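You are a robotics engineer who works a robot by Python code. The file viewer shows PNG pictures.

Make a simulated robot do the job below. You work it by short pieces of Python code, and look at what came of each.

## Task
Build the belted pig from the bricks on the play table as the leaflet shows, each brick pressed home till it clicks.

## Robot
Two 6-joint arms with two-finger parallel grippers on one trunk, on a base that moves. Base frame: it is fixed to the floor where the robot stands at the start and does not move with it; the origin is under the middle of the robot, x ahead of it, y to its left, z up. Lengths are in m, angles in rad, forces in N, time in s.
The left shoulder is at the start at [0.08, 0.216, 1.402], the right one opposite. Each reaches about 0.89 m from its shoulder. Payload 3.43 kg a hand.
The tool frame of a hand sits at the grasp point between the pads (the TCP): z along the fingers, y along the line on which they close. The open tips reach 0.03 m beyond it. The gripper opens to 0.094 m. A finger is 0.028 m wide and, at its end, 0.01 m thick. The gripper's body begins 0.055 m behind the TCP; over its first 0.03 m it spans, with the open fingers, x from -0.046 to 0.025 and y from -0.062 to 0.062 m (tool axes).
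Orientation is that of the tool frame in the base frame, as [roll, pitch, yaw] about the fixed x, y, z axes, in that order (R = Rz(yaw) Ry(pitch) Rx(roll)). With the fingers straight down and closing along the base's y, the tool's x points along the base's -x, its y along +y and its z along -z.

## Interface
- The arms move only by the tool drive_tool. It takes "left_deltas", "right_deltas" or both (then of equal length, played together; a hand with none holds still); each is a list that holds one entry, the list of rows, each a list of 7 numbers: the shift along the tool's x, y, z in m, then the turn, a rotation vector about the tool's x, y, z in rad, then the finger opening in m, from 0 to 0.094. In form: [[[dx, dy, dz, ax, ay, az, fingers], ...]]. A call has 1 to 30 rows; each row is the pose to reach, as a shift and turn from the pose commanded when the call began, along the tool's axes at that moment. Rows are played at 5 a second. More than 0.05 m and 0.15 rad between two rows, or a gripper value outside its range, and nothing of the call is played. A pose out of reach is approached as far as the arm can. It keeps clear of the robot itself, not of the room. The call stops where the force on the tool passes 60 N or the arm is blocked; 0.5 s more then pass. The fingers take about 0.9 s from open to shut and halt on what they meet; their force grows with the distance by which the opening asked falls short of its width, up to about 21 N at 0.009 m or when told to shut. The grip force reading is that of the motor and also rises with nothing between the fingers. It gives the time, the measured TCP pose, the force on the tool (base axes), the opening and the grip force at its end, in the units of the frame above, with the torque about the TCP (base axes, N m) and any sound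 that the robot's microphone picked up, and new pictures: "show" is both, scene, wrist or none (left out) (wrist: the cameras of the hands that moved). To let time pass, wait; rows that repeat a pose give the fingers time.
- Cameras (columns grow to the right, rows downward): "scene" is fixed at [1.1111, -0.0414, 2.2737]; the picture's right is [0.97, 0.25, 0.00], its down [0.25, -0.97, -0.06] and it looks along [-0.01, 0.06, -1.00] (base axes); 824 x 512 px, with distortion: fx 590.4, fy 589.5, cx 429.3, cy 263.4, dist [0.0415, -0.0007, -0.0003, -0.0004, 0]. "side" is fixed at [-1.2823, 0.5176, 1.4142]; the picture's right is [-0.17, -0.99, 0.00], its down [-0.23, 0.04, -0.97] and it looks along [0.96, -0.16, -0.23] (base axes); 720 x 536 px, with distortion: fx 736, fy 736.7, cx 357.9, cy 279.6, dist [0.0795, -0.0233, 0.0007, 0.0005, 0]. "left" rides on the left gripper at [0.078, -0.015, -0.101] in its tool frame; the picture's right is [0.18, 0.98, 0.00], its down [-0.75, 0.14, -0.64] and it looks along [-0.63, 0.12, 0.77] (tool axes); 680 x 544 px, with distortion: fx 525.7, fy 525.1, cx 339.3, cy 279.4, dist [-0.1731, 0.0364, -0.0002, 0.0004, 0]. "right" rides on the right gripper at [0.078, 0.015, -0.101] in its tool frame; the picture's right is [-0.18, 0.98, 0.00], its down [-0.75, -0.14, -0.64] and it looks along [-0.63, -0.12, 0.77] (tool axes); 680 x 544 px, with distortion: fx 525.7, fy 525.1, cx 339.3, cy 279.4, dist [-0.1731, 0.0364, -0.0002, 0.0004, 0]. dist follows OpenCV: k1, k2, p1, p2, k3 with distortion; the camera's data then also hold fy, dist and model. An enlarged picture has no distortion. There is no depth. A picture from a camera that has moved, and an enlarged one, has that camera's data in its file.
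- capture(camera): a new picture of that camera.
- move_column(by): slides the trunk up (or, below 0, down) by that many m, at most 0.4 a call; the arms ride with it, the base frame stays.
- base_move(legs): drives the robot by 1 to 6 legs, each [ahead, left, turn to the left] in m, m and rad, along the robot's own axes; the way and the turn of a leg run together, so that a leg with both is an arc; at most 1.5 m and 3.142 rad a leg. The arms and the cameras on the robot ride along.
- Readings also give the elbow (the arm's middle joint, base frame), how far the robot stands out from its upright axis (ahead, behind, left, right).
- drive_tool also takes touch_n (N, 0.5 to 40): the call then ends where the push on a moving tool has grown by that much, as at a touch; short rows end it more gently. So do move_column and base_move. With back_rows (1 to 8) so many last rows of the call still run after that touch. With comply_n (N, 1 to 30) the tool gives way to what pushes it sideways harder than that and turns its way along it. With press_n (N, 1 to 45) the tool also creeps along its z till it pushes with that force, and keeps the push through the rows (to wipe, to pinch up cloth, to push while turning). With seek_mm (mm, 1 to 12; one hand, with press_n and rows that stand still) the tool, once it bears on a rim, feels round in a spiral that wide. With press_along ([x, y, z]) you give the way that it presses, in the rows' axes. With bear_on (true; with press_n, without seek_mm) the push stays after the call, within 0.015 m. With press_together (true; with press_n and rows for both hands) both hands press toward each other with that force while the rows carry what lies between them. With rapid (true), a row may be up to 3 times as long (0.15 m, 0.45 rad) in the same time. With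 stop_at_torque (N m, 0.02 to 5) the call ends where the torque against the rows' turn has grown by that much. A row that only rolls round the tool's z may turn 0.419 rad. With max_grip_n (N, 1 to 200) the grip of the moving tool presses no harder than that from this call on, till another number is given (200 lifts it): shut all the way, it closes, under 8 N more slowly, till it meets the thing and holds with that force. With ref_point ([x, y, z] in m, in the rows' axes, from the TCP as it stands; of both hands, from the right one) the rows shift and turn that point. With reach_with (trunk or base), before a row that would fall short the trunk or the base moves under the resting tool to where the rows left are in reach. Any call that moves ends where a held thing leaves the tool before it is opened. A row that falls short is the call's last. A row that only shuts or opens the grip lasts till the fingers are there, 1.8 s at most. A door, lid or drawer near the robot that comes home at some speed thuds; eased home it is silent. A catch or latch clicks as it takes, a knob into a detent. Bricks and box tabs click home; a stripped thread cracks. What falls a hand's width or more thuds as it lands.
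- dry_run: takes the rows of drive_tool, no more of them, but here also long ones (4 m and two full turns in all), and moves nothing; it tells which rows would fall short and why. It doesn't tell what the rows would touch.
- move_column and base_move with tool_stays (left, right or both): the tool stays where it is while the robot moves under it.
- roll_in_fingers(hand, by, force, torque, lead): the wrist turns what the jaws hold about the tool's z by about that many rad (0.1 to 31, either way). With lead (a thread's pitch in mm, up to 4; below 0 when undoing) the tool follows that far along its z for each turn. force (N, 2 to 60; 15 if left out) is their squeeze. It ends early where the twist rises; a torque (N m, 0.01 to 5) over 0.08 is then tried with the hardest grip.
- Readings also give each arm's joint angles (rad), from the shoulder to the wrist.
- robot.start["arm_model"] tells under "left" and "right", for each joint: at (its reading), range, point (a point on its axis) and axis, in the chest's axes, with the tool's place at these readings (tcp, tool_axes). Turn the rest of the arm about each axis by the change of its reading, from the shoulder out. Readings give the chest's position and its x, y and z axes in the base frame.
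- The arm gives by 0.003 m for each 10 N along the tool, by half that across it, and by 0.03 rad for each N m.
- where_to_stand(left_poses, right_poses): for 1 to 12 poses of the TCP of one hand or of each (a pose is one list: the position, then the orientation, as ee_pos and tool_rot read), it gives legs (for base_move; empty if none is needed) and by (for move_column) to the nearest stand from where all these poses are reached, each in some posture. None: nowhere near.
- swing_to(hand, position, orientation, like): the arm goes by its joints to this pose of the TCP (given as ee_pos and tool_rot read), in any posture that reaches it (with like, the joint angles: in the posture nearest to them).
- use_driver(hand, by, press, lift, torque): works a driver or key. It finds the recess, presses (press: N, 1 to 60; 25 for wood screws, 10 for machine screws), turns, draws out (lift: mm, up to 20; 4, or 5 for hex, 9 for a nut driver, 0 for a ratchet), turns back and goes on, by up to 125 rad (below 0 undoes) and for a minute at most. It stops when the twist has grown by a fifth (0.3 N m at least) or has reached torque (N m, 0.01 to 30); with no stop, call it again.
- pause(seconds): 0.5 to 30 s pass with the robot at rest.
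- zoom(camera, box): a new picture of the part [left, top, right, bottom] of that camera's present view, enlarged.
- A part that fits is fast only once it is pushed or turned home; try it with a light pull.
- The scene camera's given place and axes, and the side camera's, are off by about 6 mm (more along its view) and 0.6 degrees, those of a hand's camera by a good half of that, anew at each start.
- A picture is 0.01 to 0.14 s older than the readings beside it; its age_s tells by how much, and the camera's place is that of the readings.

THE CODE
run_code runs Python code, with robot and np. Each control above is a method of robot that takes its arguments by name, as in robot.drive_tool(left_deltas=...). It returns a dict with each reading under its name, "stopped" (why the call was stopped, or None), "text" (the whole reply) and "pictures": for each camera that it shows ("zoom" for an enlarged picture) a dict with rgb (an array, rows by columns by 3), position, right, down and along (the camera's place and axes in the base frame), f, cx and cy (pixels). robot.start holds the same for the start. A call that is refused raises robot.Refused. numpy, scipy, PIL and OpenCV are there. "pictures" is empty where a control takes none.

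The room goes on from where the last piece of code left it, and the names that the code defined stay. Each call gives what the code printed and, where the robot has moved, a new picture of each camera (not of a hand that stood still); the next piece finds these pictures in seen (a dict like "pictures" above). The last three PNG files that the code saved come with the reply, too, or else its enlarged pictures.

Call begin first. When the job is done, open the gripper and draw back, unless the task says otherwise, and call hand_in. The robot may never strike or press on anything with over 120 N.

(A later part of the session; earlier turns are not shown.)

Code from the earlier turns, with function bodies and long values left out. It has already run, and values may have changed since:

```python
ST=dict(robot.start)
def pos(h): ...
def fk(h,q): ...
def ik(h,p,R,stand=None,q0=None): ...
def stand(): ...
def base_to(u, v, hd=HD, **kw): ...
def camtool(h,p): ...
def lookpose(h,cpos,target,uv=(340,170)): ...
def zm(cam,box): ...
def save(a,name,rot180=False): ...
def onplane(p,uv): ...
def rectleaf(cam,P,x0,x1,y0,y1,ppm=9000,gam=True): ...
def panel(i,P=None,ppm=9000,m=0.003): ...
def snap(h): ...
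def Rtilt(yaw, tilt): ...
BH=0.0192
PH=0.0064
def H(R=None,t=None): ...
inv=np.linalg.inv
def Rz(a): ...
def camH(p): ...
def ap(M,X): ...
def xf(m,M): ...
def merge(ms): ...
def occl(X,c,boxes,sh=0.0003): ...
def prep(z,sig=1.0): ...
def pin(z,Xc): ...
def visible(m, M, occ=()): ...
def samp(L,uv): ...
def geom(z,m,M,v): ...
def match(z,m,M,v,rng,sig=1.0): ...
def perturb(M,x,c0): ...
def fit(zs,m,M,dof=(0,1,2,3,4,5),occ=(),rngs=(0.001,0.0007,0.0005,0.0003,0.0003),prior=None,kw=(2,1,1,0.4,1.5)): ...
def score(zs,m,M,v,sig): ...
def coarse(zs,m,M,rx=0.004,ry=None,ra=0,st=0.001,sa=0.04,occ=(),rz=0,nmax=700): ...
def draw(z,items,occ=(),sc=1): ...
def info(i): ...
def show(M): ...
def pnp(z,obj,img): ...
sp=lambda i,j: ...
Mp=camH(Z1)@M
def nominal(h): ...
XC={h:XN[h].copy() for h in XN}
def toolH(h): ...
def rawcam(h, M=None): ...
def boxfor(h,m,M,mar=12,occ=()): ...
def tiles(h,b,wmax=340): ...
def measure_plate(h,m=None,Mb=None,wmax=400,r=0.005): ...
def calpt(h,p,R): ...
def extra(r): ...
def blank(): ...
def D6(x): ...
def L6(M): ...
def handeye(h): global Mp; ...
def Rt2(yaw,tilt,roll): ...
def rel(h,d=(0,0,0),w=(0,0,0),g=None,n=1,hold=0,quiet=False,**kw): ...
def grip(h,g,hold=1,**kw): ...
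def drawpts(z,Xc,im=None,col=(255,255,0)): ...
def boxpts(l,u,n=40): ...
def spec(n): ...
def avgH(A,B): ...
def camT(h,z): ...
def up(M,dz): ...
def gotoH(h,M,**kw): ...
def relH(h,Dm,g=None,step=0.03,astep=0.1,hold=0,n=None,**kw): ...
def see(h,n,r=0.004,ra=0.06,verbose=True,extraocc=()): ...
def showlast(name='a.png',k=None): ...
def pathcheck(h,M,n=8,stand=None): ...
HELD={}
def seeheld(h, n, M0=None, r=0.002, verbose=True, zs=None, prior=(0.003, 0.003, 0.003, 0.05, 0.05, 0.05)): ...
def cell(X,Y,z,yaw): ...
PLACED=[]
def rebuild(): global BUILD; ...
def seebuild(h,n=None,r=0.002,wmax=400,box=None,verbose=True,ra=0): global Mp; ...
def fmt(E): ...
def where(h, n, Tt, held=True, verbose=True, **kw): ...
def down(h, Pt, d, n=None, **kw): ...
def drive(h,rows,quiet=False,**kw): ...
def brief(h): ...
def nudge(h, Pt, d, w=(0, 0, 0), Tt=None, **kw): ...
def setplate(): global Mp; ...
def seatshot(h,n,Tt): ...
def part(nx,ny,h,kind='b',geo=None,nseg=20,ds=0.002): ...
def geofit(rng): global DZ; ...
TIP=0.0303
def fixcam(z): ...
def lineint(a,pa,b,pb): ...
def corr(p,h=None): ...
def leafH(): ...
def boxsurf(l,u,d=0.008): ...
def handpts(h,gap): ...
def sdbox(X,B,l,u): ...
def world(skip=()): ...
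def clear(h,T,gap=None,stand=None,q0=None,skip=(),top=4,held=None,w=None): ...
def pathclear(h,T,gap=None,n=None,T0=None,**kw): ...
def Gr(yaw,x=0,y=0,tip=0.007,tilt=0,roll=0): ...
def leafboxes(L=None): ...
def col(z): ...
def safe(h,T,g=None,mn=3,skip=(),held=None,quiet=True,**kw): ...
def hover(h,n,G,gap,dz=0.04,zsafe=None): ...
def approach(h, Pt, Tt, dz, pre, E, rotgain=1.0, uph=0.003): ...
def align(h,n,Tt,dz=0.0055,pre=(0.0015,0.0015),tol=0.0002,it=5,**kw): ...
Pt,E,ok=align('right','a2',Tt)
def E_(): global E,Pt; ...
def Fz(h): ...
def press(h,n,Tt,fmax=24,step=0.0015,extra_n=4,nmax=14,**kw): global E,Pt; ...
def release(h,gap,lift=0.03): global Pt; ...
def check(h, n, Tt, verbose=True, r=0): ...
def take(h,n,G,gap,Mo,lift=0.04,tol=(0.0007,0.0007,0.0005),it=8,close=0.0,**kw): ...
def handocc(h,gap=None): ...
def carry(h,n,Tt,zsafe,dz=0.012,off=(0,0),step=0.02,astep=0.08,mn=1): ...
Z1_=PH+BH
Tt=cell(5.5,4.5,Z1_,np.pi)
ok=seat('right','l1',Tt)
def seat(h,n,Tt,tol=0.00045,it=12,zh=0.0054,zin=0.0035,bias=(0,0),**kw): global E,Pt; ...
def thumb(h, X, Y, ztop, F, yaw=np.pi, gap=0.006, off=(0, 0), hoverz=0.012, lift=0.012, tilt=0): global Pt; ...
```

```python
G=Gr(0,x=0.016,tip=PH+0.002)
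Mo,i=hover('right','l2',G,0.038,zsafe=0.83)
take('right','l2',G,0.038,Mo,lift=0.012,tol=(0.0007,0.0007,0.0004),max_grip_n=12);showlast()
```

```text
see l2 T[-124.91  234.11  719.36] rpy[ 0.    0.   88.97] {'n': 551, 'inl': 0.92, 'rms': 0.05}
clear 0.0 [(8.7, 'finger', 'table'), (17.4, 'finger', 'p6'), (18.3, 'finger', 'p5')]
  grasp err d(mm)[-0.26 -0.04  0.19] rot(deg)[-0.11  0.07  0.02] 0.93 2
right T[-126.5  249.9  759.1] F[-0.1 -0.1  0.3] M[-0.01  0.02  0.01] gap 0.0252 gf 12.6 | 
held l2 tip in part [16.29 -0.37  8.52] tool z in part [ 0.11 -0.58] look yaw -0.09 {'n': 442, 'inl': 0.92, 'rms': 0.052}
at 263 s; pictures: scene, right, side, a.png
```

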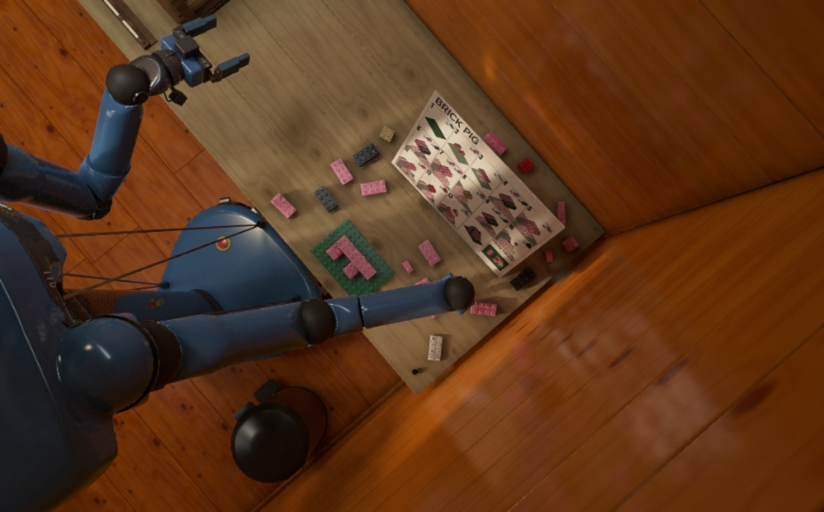

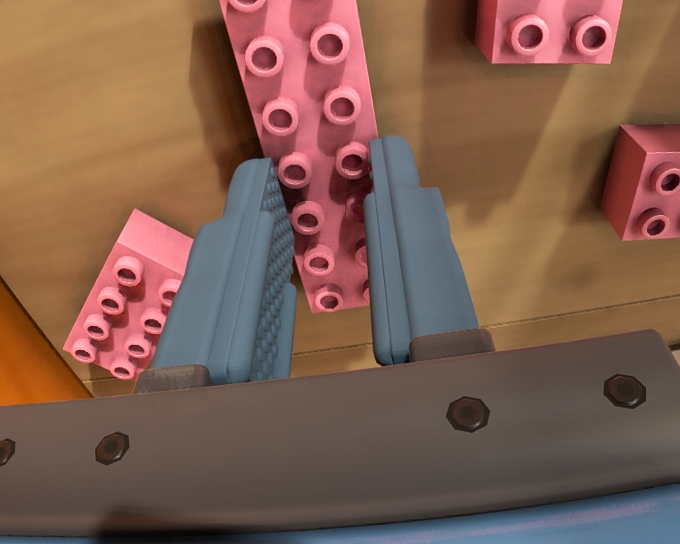

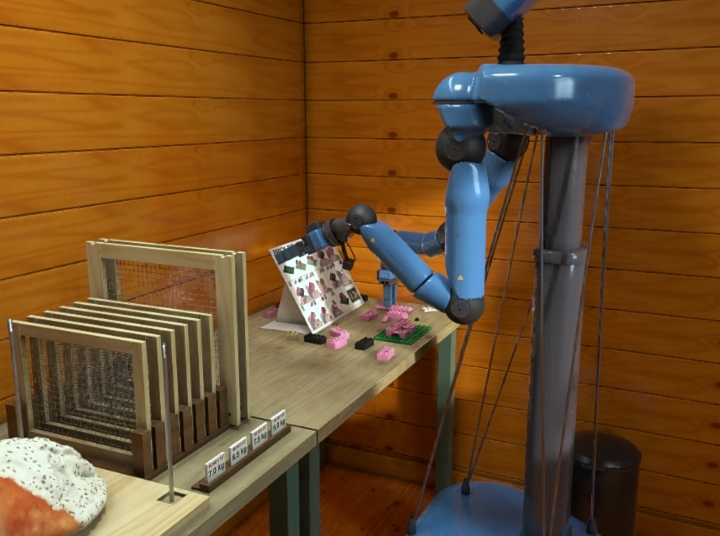

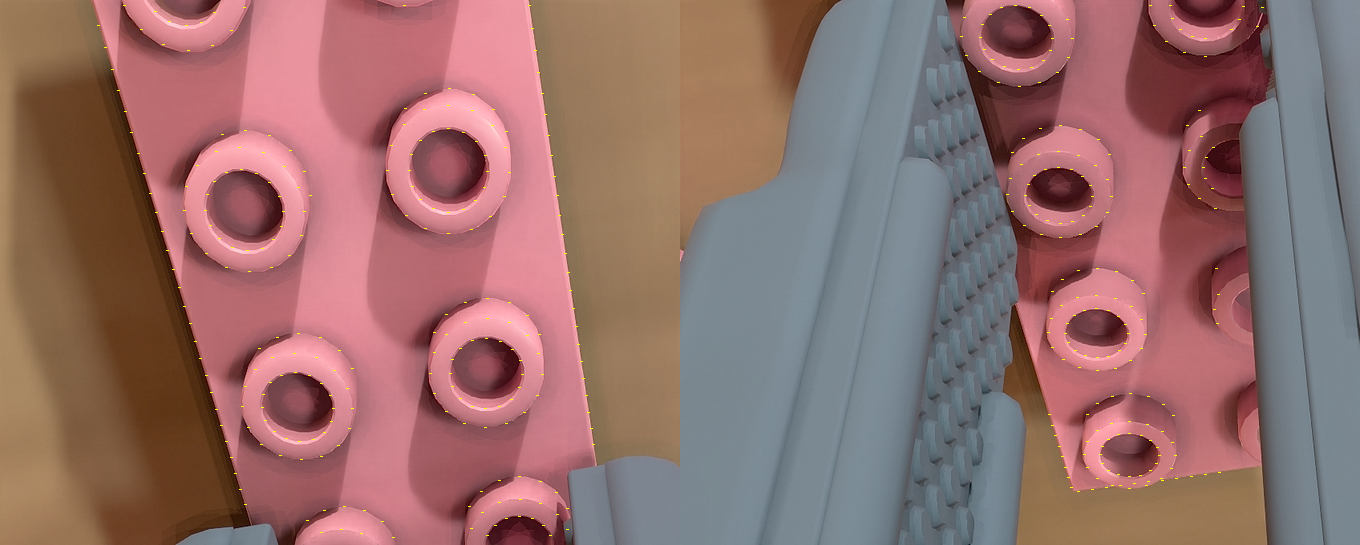

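```python
def enter(h,n,Tt,side,ztop,zend=0.0058,o=0.0013,it=8,**kw):
    global Pt,E
    side=np.array(side,float);Pt,E=where(h,n,Tt,**kw);setplate()
    for k in range(it):
        x=L6(E);e=x[:2]-side*o
        if k>0 and np.abs(e).max()<0.0007 and abs(x[5])<0.006 and np.abs(x[3:5]).max()<0.012: break
        w=-x[3:].copy()
        if k>0: w[:2]=np.where(np.abs(w[:2])<0.008,0,w[:2]*0.7);w[2]=0 if abs(w[2])<0.004 else w[2]*0.7
        nudge(h,Pt,np.r_[-(1 if k==0 else 0.7)*e,ztop+0.003-x[2] if k==0 else 0],w,quiet=True)
        Pt,E=where(h,n,Tt,held=False,r=0.001,**kw)
    else: return False
    r=down(h,Pt,E[2,3]-zend,n=max(2,int((E[2,3]-zend)/0.002)),touch_n=2,quiet=True)
    return not r['stopped']
Tt=cell(5.5,2.5,Z1_,np.pi)
carry('right','l2',Tt,0.83,dz=0.014,off=(0,-0.0015),step=0.015,astep=0.06)
ok=enter('right','l2',Tt,(0,-1),PH);print('beside',ok)
if ok: ok=seat('right','l2',Tt);print('in',ok)
showlast()
```

```text
err d(mm)[-1.02 -3.66 13.44] rot(deg)[ 0.49 -0.14 -0.02] | plate T[-360.31  105.45  719.78] rpy[-0.11 -0.06  0.73] 0.81 | held 0.87
  err d(mm)[ 0.38 -0.18  9.04] rot(deg)[-0.24 -0.18 -0.02] | plate T[-359.83  105.1   720.88] rpy[-0.08 -0.01  0.65] 0.82 | held None
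  err d(mm)[ 0.28 -0.56  9.13] rot(deg)[-0.2  -0.19 -0.02] | plate T[-359.79  105.09  720.83] rpy[-0.1  -0.    0.65] 0.82 | held None
  err d(mm)[-0.38 -1.3   8.9 ] rot(deg)[-0.2  -0.2  -0.01] | plate T[-360.05  104.95  719.95] rpy[-0.09 -0.01  0.67] 0.82 | held None
beside True
  err d(mm)[ 0.32 -1.35  6.66] rot(deg)[-0.13 -0.19 -0.04] | plate T[-360.62  104.44  719.56] rpy[-0.11  0.05  0.72] 0.8 | held 0.9
  err d(mm)[-0.19 -0.69  4.46] rot(deg)[-0.16 -0.18 -0.02] | plate T[-360.49  104.84  720.28] rpy[-0.09  0.01  0.69] 0.82 | held None
  err d(mm)[-0.3  -0.3   5.65] rot(deg)[-0.14 -0.2  -0.03] | plate T[-360.49  104.86  719.86] rpy[-0.12  0.02  0.68] 0.82 | held None
right T[-376.8   88.5  788.5] F[-0.3  0.   1.2] M[0.02 0.02 0.01] gap 0.0252 gf 12.3 | stopped in row 5 (right hand): touch
  err d(mm)[ 0.23 -0.24  4.01] rot(deg)[-0.33 -0.25  0.04] | plate T[-360.85  104.23  720.28] rpy[-0.07  0.02  0.6 ] 0.82 | held 0.89
in True
at 278 s; pictures: scene, right, side
```

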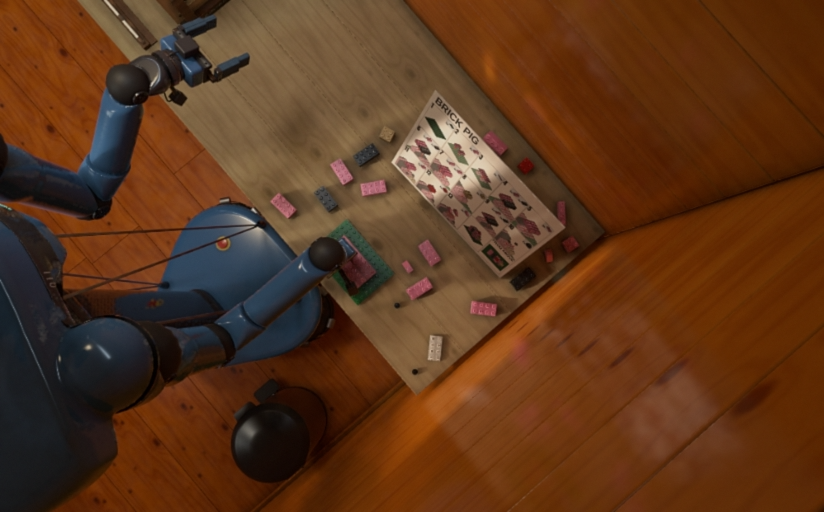

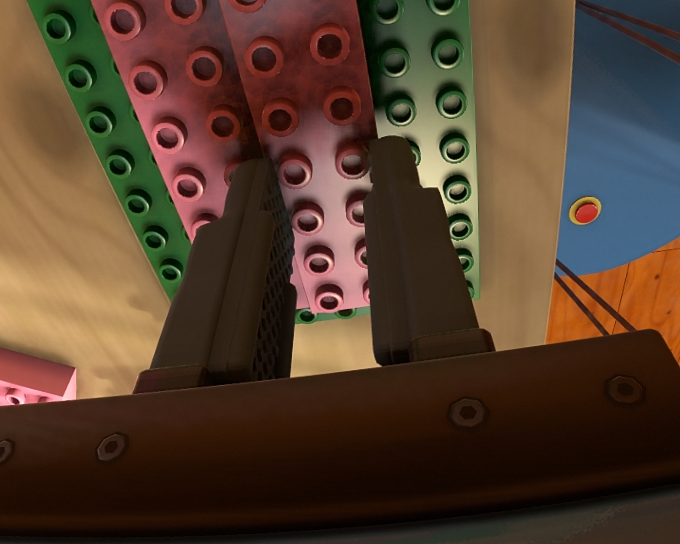

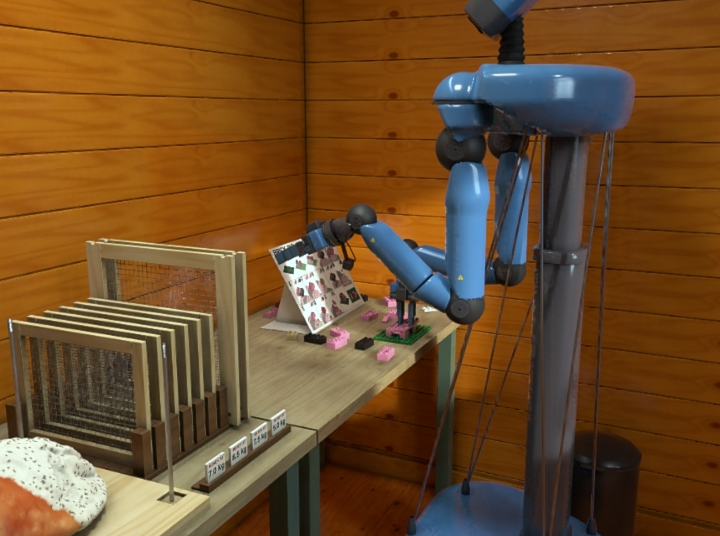

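```python
def prepress(h,n,Tt,fmax,zstop,step=0.0015,nmax=10):
    global Pt,E
    for k in range(nmax):
        r=down(h,Pt,step,n=3);Pt,E=where(h,n,Tt,r=0.001)
        tipz=ap(inv(HELD[h]),[[0,0,TIP]])[0,2];print('    tip in part',round(tipz*1e3,2))
        if Fz(h)>fmax or E[2,3]<zstop: break
grip('right',0.0,max_grip_n=200,quiet=True)
prepress('right','l2',Tt,19,0.003);blank()
```

```text
right T[-376.8   88.5  788.5] F[ 0.5 -0.3  0.4] M[-0.   -0.05  0.  ] gap 0.0248 gf 20.5 | 
  err d(mm)[ 0.23 -0.24  4.03] rot(deg)[-0.36 -0.26  0.05] | plate T[-360.8   104.23  720.29] rpy[-0.06  0.03  0.61] 0.82 | held 0.87
    tip in part 8.01
right T[-376.8   88.5  788.3] F[ 0.6 -0.3  5.4] M[-0.04  0.01  0.02] gap 0.0248 gf 21.0 | 
  err d(mm)[ 0.23 -0.21  3.87] rot(deg)[-0.29 -0.3   0.02] | plate T[-360.76  104.22  720.27] rpy[-0.08 -0.    0.62] 0.81 | held 0.87
    tip in part 7.99
right T[-377.1   88.4  786.1] F[ 1.9 -0.4  9.3] M[ 0.02 -0.12 -0.01] gap 0.0249 gf 20.8 | 
  err d(mm)[ 0.27 -0.22  3.73] rot(deg)[-0.45 -0.4   0.  ] | plate T[-360.64  104.74  719.43] rpy[-0.03 -0.02  0.7 ] 0.83 | held 0.88
    tip in part 7.43
right T[-377.    88.4  786.1] F[-1.5 -0.2 10.2] M[ 0.02 -0.02 -0.01] gap 0.0248 gf 20.5 | 
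  err d(mm)[ 0.29 -0.27  3.73] rot(deg)[-0.43 -0.37  0.02] | plate T[-360.65  104.71  719.44] rpy[-0.1  -0.01  0.69] 0.82 | held 0.88
    tip in part 7.41
right T[-377.    88.5  786. ] F[ 0.3 -1.7 12.8] M[-0.06 -0.02  0.04] gap 0.0248 gf 20.6 | 
  err d(mm)[ 0.27 -0.24  3.64] rot(deg)[-0.5  -0.37  0.01] | plate T[-360.64  104.69  719.45] rpy[-0.09 -0.01  0.69] 0.81 | held 0.89
    tip in part 7.43
right T[-377.    88.5  785.8] F[-0.6 -1.4 16.6] M[-0.06  0.   -0.02] gap 0.0248 gf 20.2 | 
  err d(mm)[ 0.31 -0.26  3.56] rot(deg)[-0.54 -0.41  0.  ] | plate T[-360.63  104.83  719.43] rpy[-0.04 -0.01  0.69] 0.82 | held 0.88
    tip in part 7.35
right T[-375.7   88.6  787. ] F[ 1.3 -3.5 20.1] M[-0.02 -0.01  0.  ] gap 0.0247 gf 20.7 | 
  err d(mm)[ 0.33 -0.22  3.48] rot(deg)[-0.74 -0.46 -0.02] | plate T[-360.24  104.83  719.63] rpy[-0.01  0.03  0.67] 0.81 | held 0.84
    tip in part 7.07
at 286 s; pictures: scene, side, z.png
```

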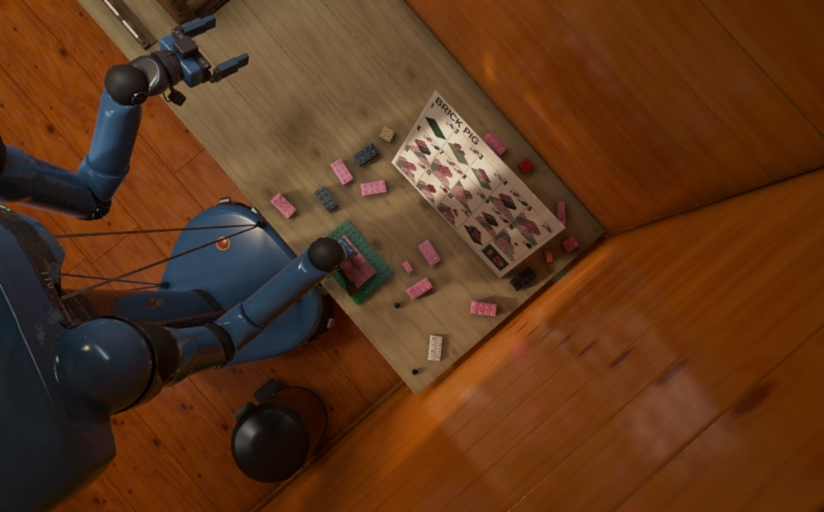

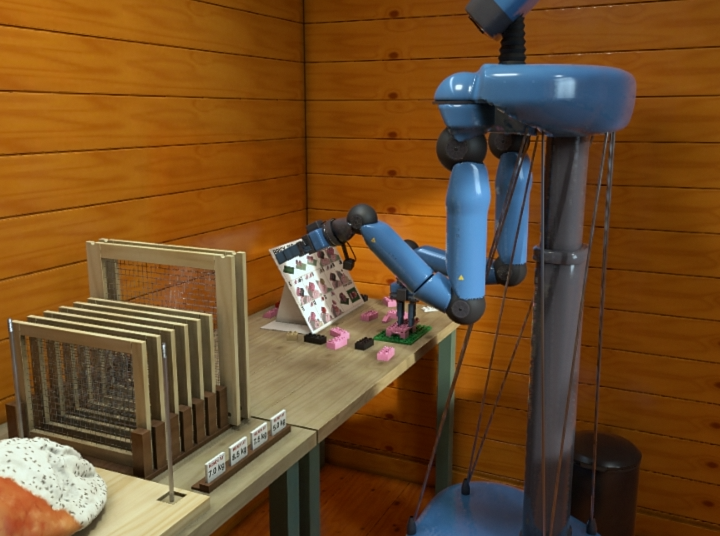

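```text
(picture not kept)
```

```python
release('right',0.034,lift=0.012)
Pt,E=check('right','l2',Tt,r=0.001)
def thumbin(h,n,Tt,X,Y,F,yaw=np.pi,gap=0.006,off=(0,0),z0=0.0036,fex=5,lift=0.012,tilt=0,watch=True):
    # press a part that stands on the studs, with the fingertips on its stud tops
    global Pt,E
    hh=spec(n)[2];ztop=Tt[2,3]+hh
    Tp=cell(X,Y,ztop+0.004,0)@H(None,[off[0],off[1],0])@Gr(yaw,tip=0,tilt=tilt)
    safe(h,Mp@up(Tp,z0+0.008),g=gap,hold=1,step=0.02,mn=1)
    for k in range(5):
        HELD[h]=inv(toolH(h))@Mp@up(Tt,z0);Pt,i,zs=seebuild(h,n,verbose=False);setplate();D=Pt@up(Tp,z0+0.003)
        if k>0 and np.abs(D[:2,3]).max()<0.0007: break
        x=L6(D)*(1 if k==0 else 0.7)
        if k>0:x[3:]=0
        rel(h,x[:3],x[3:],hold=1,quiet=True)
    r=down(h,Pt,0.008,touch_n=2,quiet=True);heard='click' in r['text'];fc=None
    for k in range(16):
        f=Fz(h)
        if f>F or (fc is not None and f>fc+fex*0.6):break
        r=down(h,Pt,0.002 if f<F-6 else 0.0012,n=3,quiet=True)
        if 'click' in r['text']: heard=True;fc=Fz(h) if fc is None else fc
        if watch:
            HELD[h]=inv(toolH(h))@Mp@up(Tt,0.002);Pt,i,zs=seebuild(h,n,verbose=False,r=0.001);tp=ap(inv(Pt),[[0,0,TIP]])[0]
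            print('   F',round(Fz(h),1),'tip over seated stud top',round((tp[2]-ztop-0.004)*1e3,2),'xy',np.round((tp[:2]-ap(Tp,[[0,0,TIP]])[0,:2])*1e3,1))
    down(h,Pt,-(Fz(h)*0.00035+lift),n=4,quiet=True)
    return heard
if np.abs(E[:2,3]).max()<0.0005: print('click',thumbin('right','l2',Tt,4.5,2.5,32))
grip('right',0.06,quiet=True);Pt,E=check('right','l2',Tt,r=0.001);blank()
```

```text
check l2 d(mm)[ 0.15 -0.18  3.13] rot(deg)[-0.89 -0.25  0.09] {'n': 548, 'inl': 0.88, 'rms': 0.068} | plate T[-361.07  104.14  719.6 ] rpy[0.   0.   0.73] 0.86
right T[-376.5   88.7  788.5] F[-0.1 -0.3  0.6] M[-0.    0.02  0.  ] gap 0.0055 gf 0.2 | stopped in row 5 (right hand): touch
   F 5.8 tip over seated stud top 2.88 xy [0.7 0.6]
   F 10.9 tip over seated stud top 2.85 xy [0.7 0.6]
   F 13.3 tip over seated stud top 2.85 xy [0.7 0.5]
   F 17.2 tip over seated stud top 1.15 xy [0.7 0.6]
right T[-374.7   89.8  787.1] F[ 2.1 -3.1 17.8] M[-0.14 -0.09  0.  ] gap 0.0055 gf 0.5 | heard: click
   F 17.8 tip over seated stud top 0.04 xy [0.7 0.5]
   F 19.9 tip over seated stud top 0.04 xy [0.7 0.5]
   F 27.6 tip over seated stud top 0.02 xy [0.7 0.5]
click True
check l2 d(mm)[0.61 0.25 1.33] rot(deg)[ 1.76 -0.73 -0.16] {'n': 637, 'inl': 0.72, 'rms': 0.072} | plate T[-361.02  104.77  719.6 ] rpy[0.   0.   0.68] 0.88
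at 302 s; pictures: scene, right, side, z.png
```

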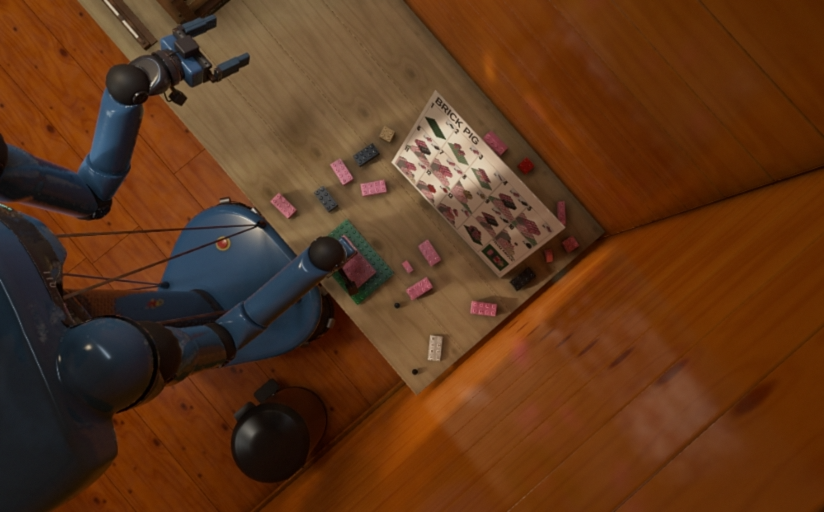

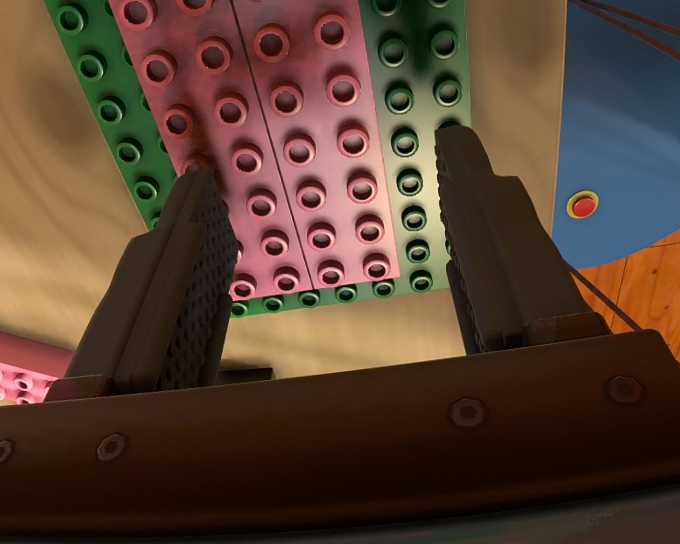

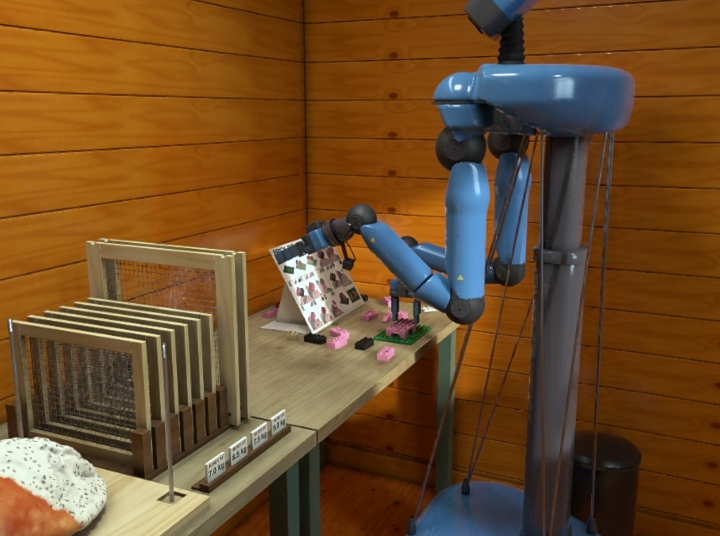

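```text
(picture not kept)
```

```python
Pt,E=check('right','l2',Tt)
PLACED.append(('l2',Tt.copy()));rebuild()
thumb('right',2.5,2.5,Z1_+PH,22);thumb('right',6.5,2.5,Z1_+PH,22)
PLACED.pop();rebuild()
grip('right',0.07,quiet=True);check('right','l2',Tt);PLACED.append(('l2',Tt.copy()));rebuild();showlast()
```

```text
check l2 d(mm)[0.6  0.27 1.31] rot(deg)[ 1.77 -0.72 -0.17] {'n': 638, 'inl': 0.73, 'rms': 0.075} | plate T[-361.02  104.76  719.6 ] rpy[0.   0.   0.68] 0.88
right T[-410.1   86.4  787.1] F[0.2 0.2 1.7] M[0.03 0.01 0.04] gap 0.0065 gf 0.0 | stopped in row 5 (right hand): touch
thumb 2.5 2.5 F 24.4 click False tip above stud top (mm) 0.06 xy err [-0.9 -1. ]
right T[-347.    88.3  786.3] F[ 0.3 -0.1  0.8] M[-0.    0.02  0.  ] gap 0.0066 gf 0.2 | stopped in row 6 (right hand): touch
thumb 6.5 2.5 F 21.3 click False tip above stud top (mm) -0.01 xy err [-1.2  0.3]
check l2 d(mm)[-0.08 -0.09 -0.1 ] rot(deg)[-0.53  0.06  0.01] {'n': 792, 'inl': 0.93, 'rms': 0.061} | plate T[-360.18  104.2   719.6 ] rpy[0.   0.   0.67] 0.89
at 324 s; pictures: scene, right, side, a.png
```

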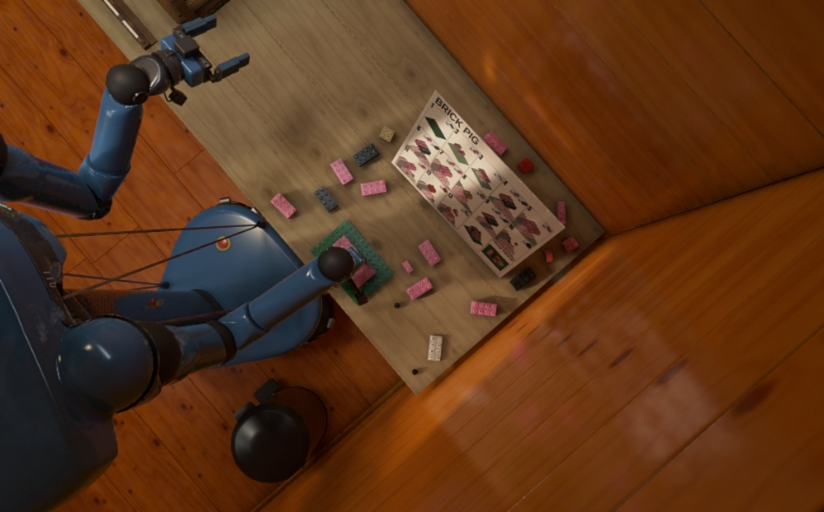

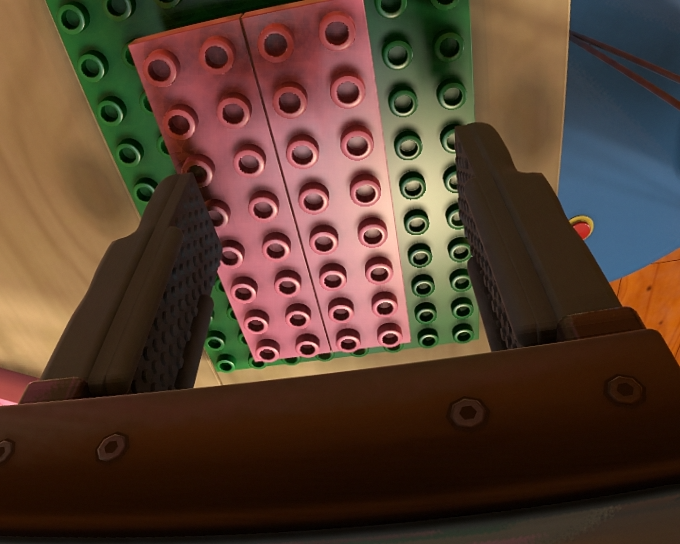

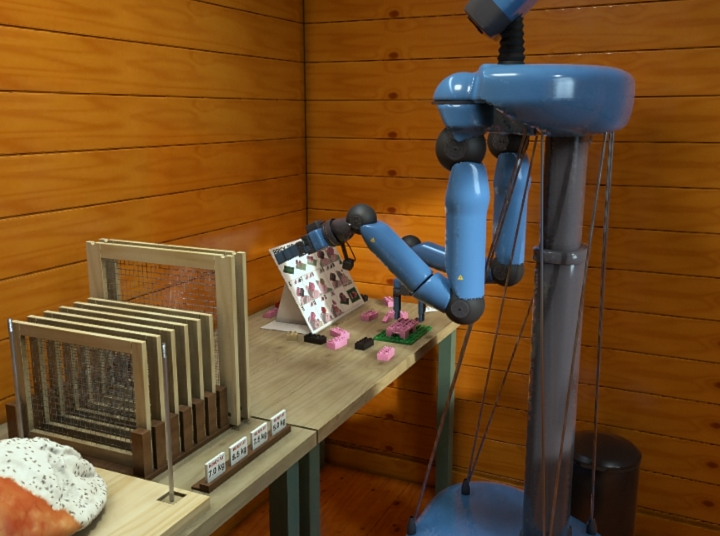

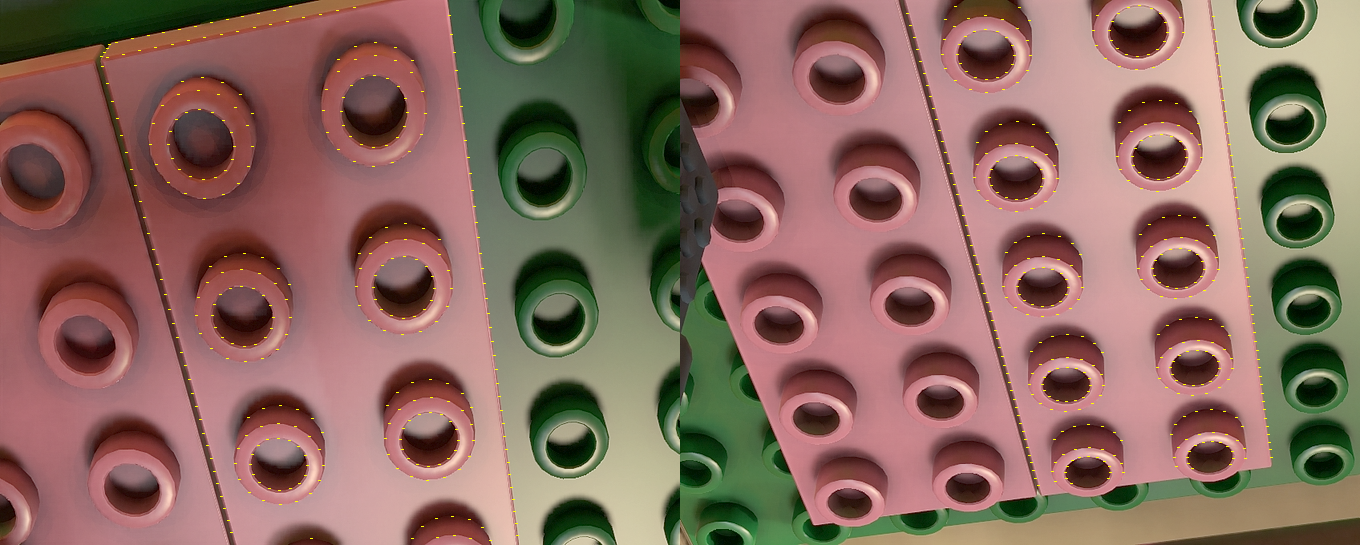

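```python
_fit1=fit
def fit(zs,m,M,rngs=(0.001,0.0007,0.0005,0.0003,0.0003),**kw):
    a=_fit1(zs,m,M,rngs=rngs,**kw)
    if rngs[0]>=0.0015 and a[1]['inl']<0.86:
        b=_fit1(zs,m,M,rngs=(0.0007,0.0005,0.0005,0.0003,0.0003,0.0003),**kw)
        if b[1]['inl']>a[1]['inl']:return b
    return a
def finish(h,n,Tt,gap,lift=0.025):
    release(h,gap,lift=lift);Pt,E=check(h,n,Tt);PLACED.append((n,Tt.copy()));rebuild();return E
Z2_=Z1_+PH
G=Gr(0,tip=0.006)
Mo,i=hover('right','p1',G,0.08,zsafe=0.83)
take('right','p1',G,0.08,Mo,tol=(0.0008,0.0008,0.001))
Tt=cell(2.5,3.5,Z2_,np.pi)
carry('right','p1',Tt,0.83)
ok=seat('right','p1',Tt);print('in',ok)
if ok:
    c=press('right','p1',Tt,fmax=30,step=0.002);print('click',c)
    if c: finish('right','p1',Tt,0.078)
blank()
```

```text
see p1 T[-588.2    64.43  719.81] rpy[ 0.   0.  95.2] {'n': 503, 'inl': 0.84, 'rms': 0.059}
clear 0.0 [(6.3, 'finger', 'table'), (59.6, 'finger', 'k1'), (76.6, 'finger', 'plate')]
  grasp err d(mm)[ 0.1   0.32 -0.43] rot(deg)[0.07 0.19 0.08] 0.85 1
right T[-588.4   65.7  755.1] F[-0.1  0.2  0.3] M[-0.01 -0.01  0.02] gap 0.0626 gf 21.5 | 
held p1 tip in part [ 0.08 -0.29  5.53] tool z in part [ 0.62 -0.05] look yaw 0.06 {'n': 461, 'inl': 0.94, 'rms': 0.06}
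  err d(mm)[ 0.22 -1.94 12.74] rot(deg)[ 0.32 -0.13 -0.02] | plate T[-360.22  103.61  720.37] rpy[-0.07  0.01  0.69] 0.85 | held 0.91
  err d(mm)[ 0.95 -0.79  7.62] rot(deg)[ 0.28 -0.13 -0.02] | plate T[-360.13  103.76  719.7 ] rpy[-0.01  0.    0.63] 0.85 | held None
  err d(mm)[-0.35  0.45  5.2 ] rot(deg)[ 0.27 -0.13 -0.  ] | plate T[-360.42  103.78  719.66] rpy[-0.01 -0.    0.58] 0.84 | held None
right T[-408.2  103.3  790.4] F[-0.2  0.1 -1.8] M[-0.01 -0.01  0.04] gap 0.0626 gf 21.4 | stopped in row 4 (right hand): touch
  err d(mm)[ 0.   -0.01  3.36] rot(deg)[ 0.36 -0.42 -0.01] | plate T[-360.56  104.53  718.91] rpy[-0.02  0.13  0.59] 0.87 | held 0.91
in True
right T[-409.2  104.5  791.6] F[1.7 0.1 4.2] M[-0.02 -0.02 -0.02] gap 0.0626 gf 21.1 | 
  err d(mm)[ 0.   -0.01  3.12] rot(deg)[ 0.44 -0.35 -0.04] | plate T[-361.07  104.93  720.94] rpy[-0.06 -0.09  0.7 ] 0.85 | held 0.92
right T[-409.2  104.5  791.6] F[ 0.1 -1.2  5.4] M[-0.05 -0.03  0.  ] gap 0.0626 gf 21.0 | 
  err d(mm)[ 0.   -0.    3.11] rot(deg)[ 0.4  -0.29 -0.04] | plate T[-361.14  104.91  720.9 ] rpy[-0.09 -0.01  0.76] 0.85 | held 0.92
right T[-409.1  104.6  791.3] F[ 1.2 -1.7 12.6] M[-0.1  -0.07  0.  ] gap 0.0626 gf 21.1 | 
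  err d(mm)[0.   0.01 2.83] rot(deg)[ 0.39 -0.3  -0.04] | plate T[-361.13  105.    720.9 ] rpy[-0.09 -0.01  0.73] 0.83 | held 0.92
right T[-409.1  104.6  791.2] F[-0.1 -3.2 14.6] M[-0.12  0.04  0.  ] gap 0.0626 gf 20.8 | 
  err d(mm)[0.   0.03 2.71] rot(deg)[ 0.41 -0.25 -0.06] | plate T[-361.13  104.99  720.92] rpy[-0.08 -0.04  0.72] 0.84 | held 0.92
right T[-409.1  103.4  789.7] F[-0.5 -4.4 20.1] M[-0.14 -0.    0.  ] gap 0.0626 gf 20.7 | 
  err d(mm)[0.01 0.05 2.43] rot(deg)[ 0.43 -0.22 -0.05] | plate T[-360.97  103.93  719.74] rpy[-0.11 -0.01  0.69] 0.83 | held 0.91
right T[-408.8  104.5  787.3] F[-0.  -2.  18.7] M[-0.1   0.02 -0.03] gap 0.0626 gf 21.5 | 
  err d(mm)[-0.03  0.04  0.19] rot(deg)[ 0.64 -0.19 -0.04] | plate T[-360.75  104.95  719.26] rpy[ 0.01 -0.08  0.66] 0.86 | held 0.92
right T[-408.9  104.7  787. ] F[-0.2 -1.8 23.8] M[-0.21 -0.04 -0.03] gap 0.0626 gf 21.3 | heard: click
  err d(mm)[-0.04  0.03 -0.1 ] rot(deg)[ 0.36 -0.34 -0.03] | plate T[-361.48  104.77  719.75] rpy[-0.13  0.02  0.7 ] 0.86 | held 0.91
right T[-408.7  104.8  786.7] F[ 0.2 -1.4 25.5] M[-0.3  -0.06 -0.01] gap 0.0626 gf 21.3 | 
  err d(mm)[-0.03  0.02 -0.18] rot(deg)[ 0.16 -0.38 -0.01] | plate T[-361.37  104.85  719.73] rpy[-0.1  0.   0.7] 0.86 | held 0.93
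right T[-408.7  104.8  786.7] F[ 0.6 -2.7 30.8] M[-0.29 -0.06  0.01] gap 0.0626 gf 21.2 | 
  err d(mm)[-0.03  0.03 -0.2 ] rot(deg)[ 0.19 -0.37 -0.03] | plate T[-361.41  104.85  719.72] rpy[-0.14  0.02  0.7 ] 0.85 | held 0.92
click True
check p1 d(mm)[-0.08 -0.   -0.29] rot(deg)[ 0.12 -0.34 -0.01] {'n': 504, 'inl': 0.88, 'rms': 0.064} | plate T[-360.78  103.93  719.6 ] rpy[0.   0.   0.83] 0.86
at 357 s; pictures: scene, right, side, z.png
```

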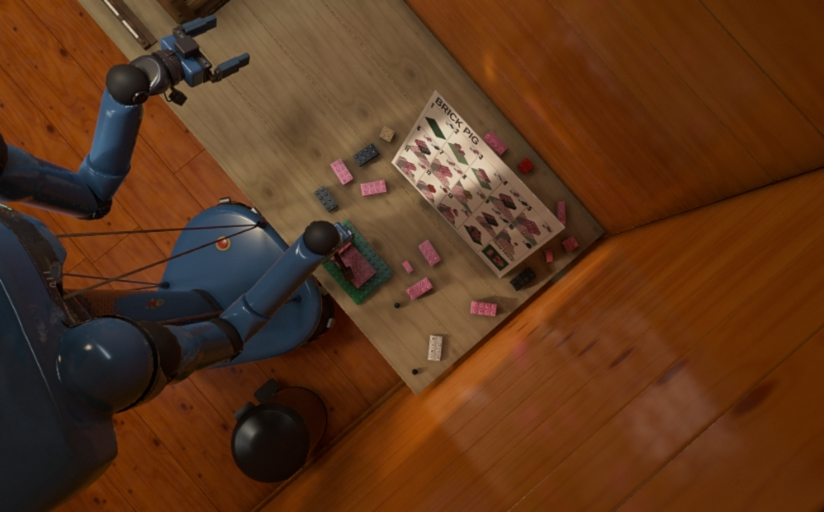

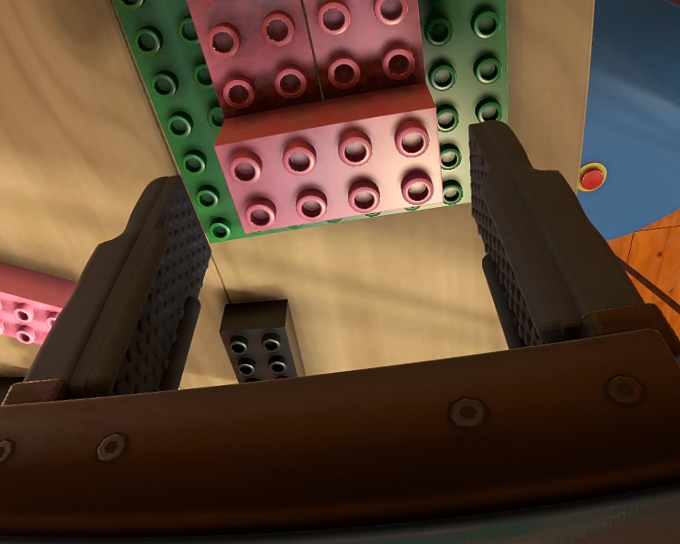

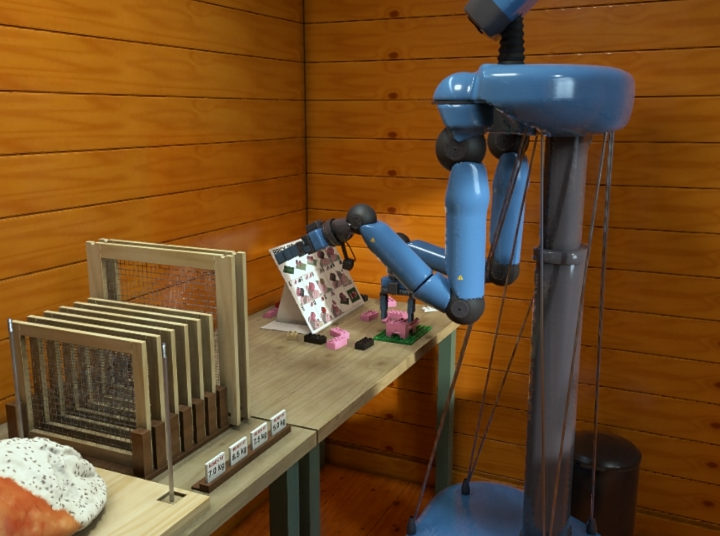

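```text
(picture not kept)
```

```python
G=Gr(0,x=-0.001,tip=0.006)
Mo,i=hover('right','k1',G,0.08,zsafe=0.84);showlast('b.png')
assert i['inl']>0.6
take('right','k1',G,0.08,Mo,tol=(0.0008,0.0008,0.001));showlast()
```

```text
see k1 T[-530.44  159.65  719.22] rpy[ 0.    0.   86.55] {'n': 501, 'inl': 0.9, 'rms': 0.058}
clear 0.0 [(6.3, 'finger', 'table'), (22.2, 'finger', 'plate'), (46.9, 'finger', 'pig-p1')]
  grasp err d(mm)[-0.46 -0.65 -0.22] rot(deg)[ 0.08  0.05 -0.2 ] 0.88 3
right T[-532.2  159.4  756.3] F[-0.1  0.1  0.4] M[ 0.02  0.01 -0.01] gap 0.0625 gf 21.1 | 
held k1 tip in part [-0.48 -0.25  5.55] tool z in part [0.65 0.05] look yaw -0.07 {'n': 460, 'inl': 0.9, 'rms': 0.068}
at 370 s; pictures: scene, right, side, b.png, a.png
```

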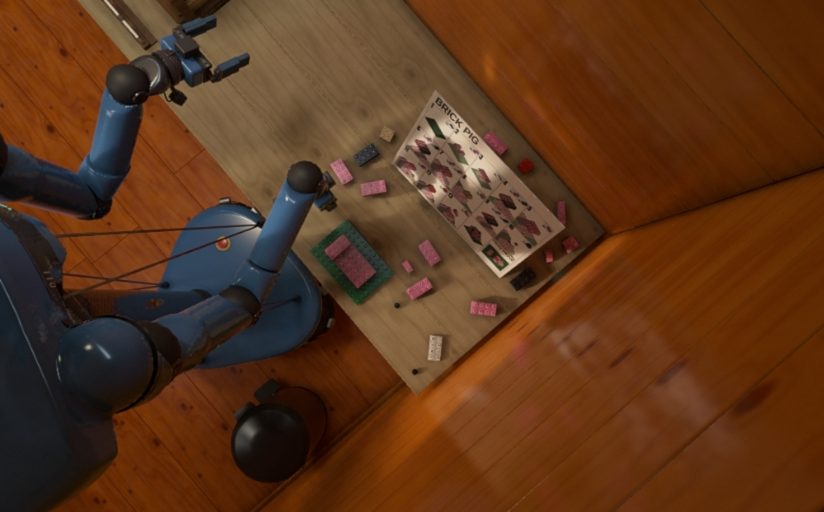

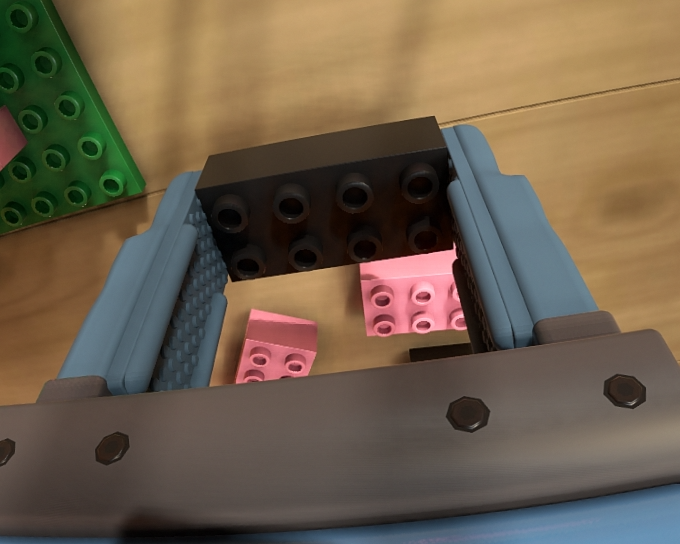

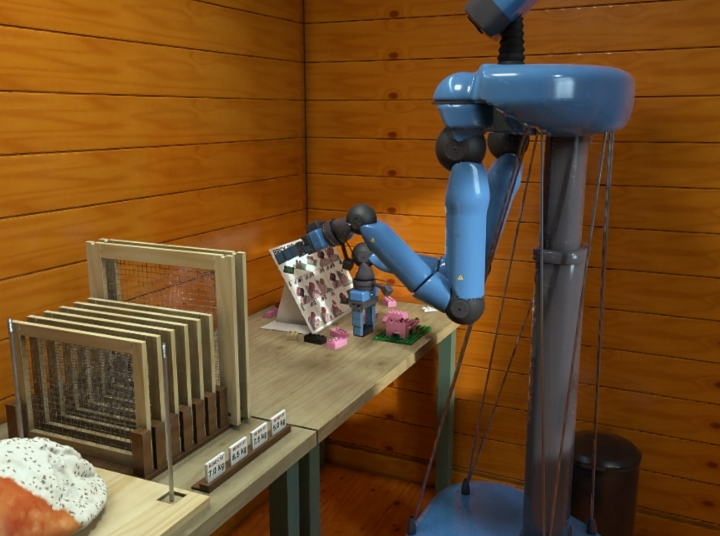

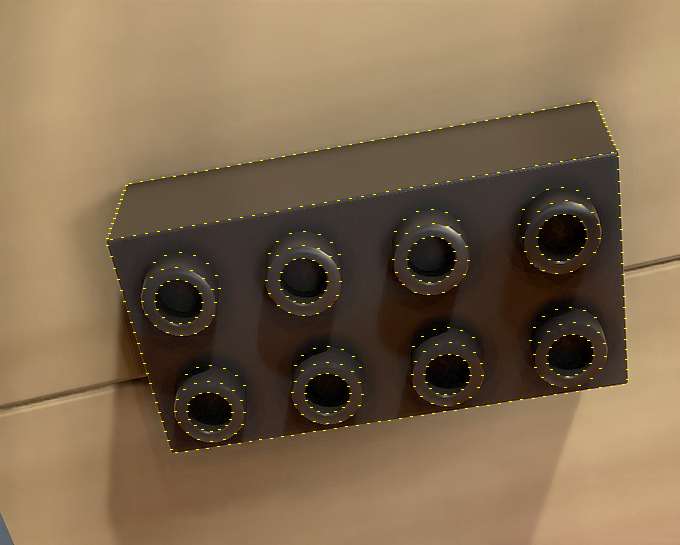

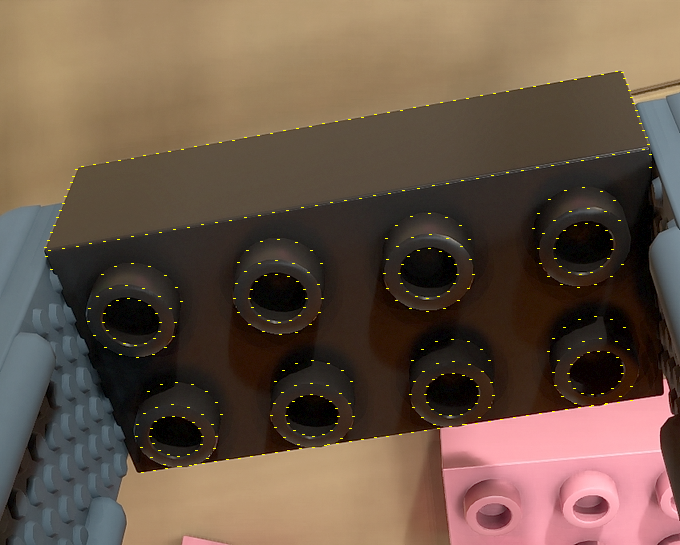

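```python
Tt=cell(4.5,3.5,Z2_,np.pi)
carry('right','k1',Tt,0.835,dz=BH+0.007,off=(0.002,0))
ok=enter('right','k1',Tt,(1,0),BH);print('beside',ok)
if ok: ok=seat('right','k1',Tt);print('in',ok)
if ok:
    c=press('right','k1',Tt,fmax=30,step=0.0025);print('click',c)
    if c: finish('right','k1',Tt,0.078)
blank()
```

```text
err d(mm)[ 1.22  2.18 26.58] rot(deg)[ 0.05  0.08 -0.01] | plate T[-359.99  103.84  720.4 ] rpy[ 0.01 -0.03  0.82] 0.76 | held 0.76
  err d(mm)[ 0.69 -0.8  22.34] rot(deg)[ 0.1   0.11 -0.02] | plate T[-360.62  103.96  719.65] rpy[ 0.02 -0.06  0.82] 0.79 | held None
  err d(mm)[ 1.41  0.44 22.97] rot(deg)[ 0.07  0.11 -0.01] | plate T[-360.58  104.95  719.7 ] rpy[ 0.11 -0.08  0.73] 0.79 | held None
beside True
  err d(mm)[3.01 0.66 4.4 ] rot(deg)[-0.25  0.28  0.14] | plate T[-360.48  104.16  719.86] rpy[ 0.06 -0.05  0.8 ] 0.87 | held 0.8
  err d(mm)[-0.18 -1.15  4.65] rot(deg)[-0.21  0.26  0.14] | plate T[-360.53  103.62  720.12] rpy[ 0.04 -0.03  0.79] 0.86 | held None
  err d(mm)[-0.3   0.34  5.16] rot(deg)[-0.27  0.25  0.14] | plate T[-361.16  104.    720.26] rpy[ 0.01 -0.01  0.81] 0.86 | held None
right T[-375.9  105.   791.5] F[-0.3  0.5  1. ] M[-0.02 -0.02  0.  ] gap 0.0625 gf 20.7 | stopped in row 3 (right hand): touch
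  err d(mm)[0.29 1.22 4.13] rot(deg)[-0.27  0.02  0.16] | plate T[-360.87  104.29  719.87] rpy[ 0.05 -0.01  0.82] 0.86 | held 0.78
  err d(mm)[-0.35  0.37  5.89] rot(deg)[-0.22  0.02  0.15] | plate T[-361.3   103.9   720.16] rpy[0.07 0.03 0.79] 0.86 | held None
right T[-376.3  103.3  789.4] F[-0.3 -1.  -1.3] M[-0.01  0.01 -0.01] gap 0.0625 gf 20.7 | stopped in row 4 (right hand): touch
  err d(mm)[ 0.04 -0.05  3.2 ] rot(deg)[-0.07  0.09  0.08] | plate T[-361.42  103.42  719.67] rpy[-0.05  0.01  0.8 ] 0.86 | held 0.8
in True
right T[-375.7  103.4  789.2] F[-1.2 -0.5  5.1] M[-0.04  0.04 -0.03] gap 0.0625 gf 21.4 | 
  err d(mm)[ 0.05 -0.05  3.14] rot(deg)[-0.01  0.12  0.06] | plate T[-360.93  103.63  719.58] rpy[-0.01 -0.03  0.81] 0.86 | held 0.78
right T[-375.9  103.3  789. ] F[ 1.6 -0.8  9.8] M[-0.04 -0.09  0.01] gap 0.0625 gf 21.4 | 
  err d(mm)[ 0.04 -0.06  2.94] rot(deg)[ 0.1  -0.12  0.04] | plate T[-361.08  104.18  719.01] rpy[-0.02  0.02  0.75] 0.86 | held 0.79
right T[-376.4  103.2  790.6] F[ 1.  -2.4 14.7] M[-0.12 -0.04 -0.01] gap 0.0625 gf 21.4 | 
  err d(mm)[ 0.   -0.01  2.71] rot(deg)[ 0.11 -0.02 -0.  ] | plate T[-361.3   104.16  719.9 ] rpy[-0.   -0.    0.75] 0.87 | held 0.79
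right T[-376.4  103.2  790.1] F[ 1.4 -2.9 19. ] M[-0.12 -0.06  0.01] gap 0.0625 gf 21.1 | 
  err d(mm)[-0.03 -0.02  2.29] rot(deg)[0.14 0.02 0.04] | plate T[-361.55  103.97  720.15] rpy[-0.03  0.03  0.75] 0.87 | held 0.79
right T[-375.5  105.1  786.3] F[ 1.2 -3.  18.9] M[-0.11 -0.02  0.01] gap 0.0625 gf 20.9 | 
  err d(mm)[-0.4   0.03  0.24] rot(deg)[ 0.36  1.04 -0.21] | plate T[-360.75  104.58  719.14] rpy[-0.    0.03  0.72] 0.88 | held 0.73
right T[-375.7  105.2  786.2] F[ 0.9 -3.4 23.2] M[-0.25 -0.09  0.02] gap 0.0625 gf 21.2 | heard: click
  err d(mm)[-0.44  0.04  0.19] rot(deg)[ 0.25  1.03 -0.18] | plate T[-361.3   105.16  719.32] rpy[0.02 0.07 0.73] 0.89 | held 0.71
right T[-375.8  105.2  786. ] F[ 1.7 -3.4 30.2] M[-0.26 -0.21  0.  ] gap 0.0625 gf 21.1 | 
  err d(mm)[-0.45  0.02  0.13] rot(deg)[ 0.19  0.8  -0.13] | plate T[-360.71  104.99  719.42] rpy[-0.04 -0.05  0.84] 0.89 | held 0.7
click True
check k1 d(mm)[-0.15  0.16 -0.42] rot(deg)[ 0.41 -0.52 -0.22] {'n': 504, 'inl': 0.76, 'rms': 0.07} | plate T[-361.54  103.33  719.6 ] rpy[0.   0.   0.92] 0.83
at 396 s; pictures: scene, right, side, z.png
```

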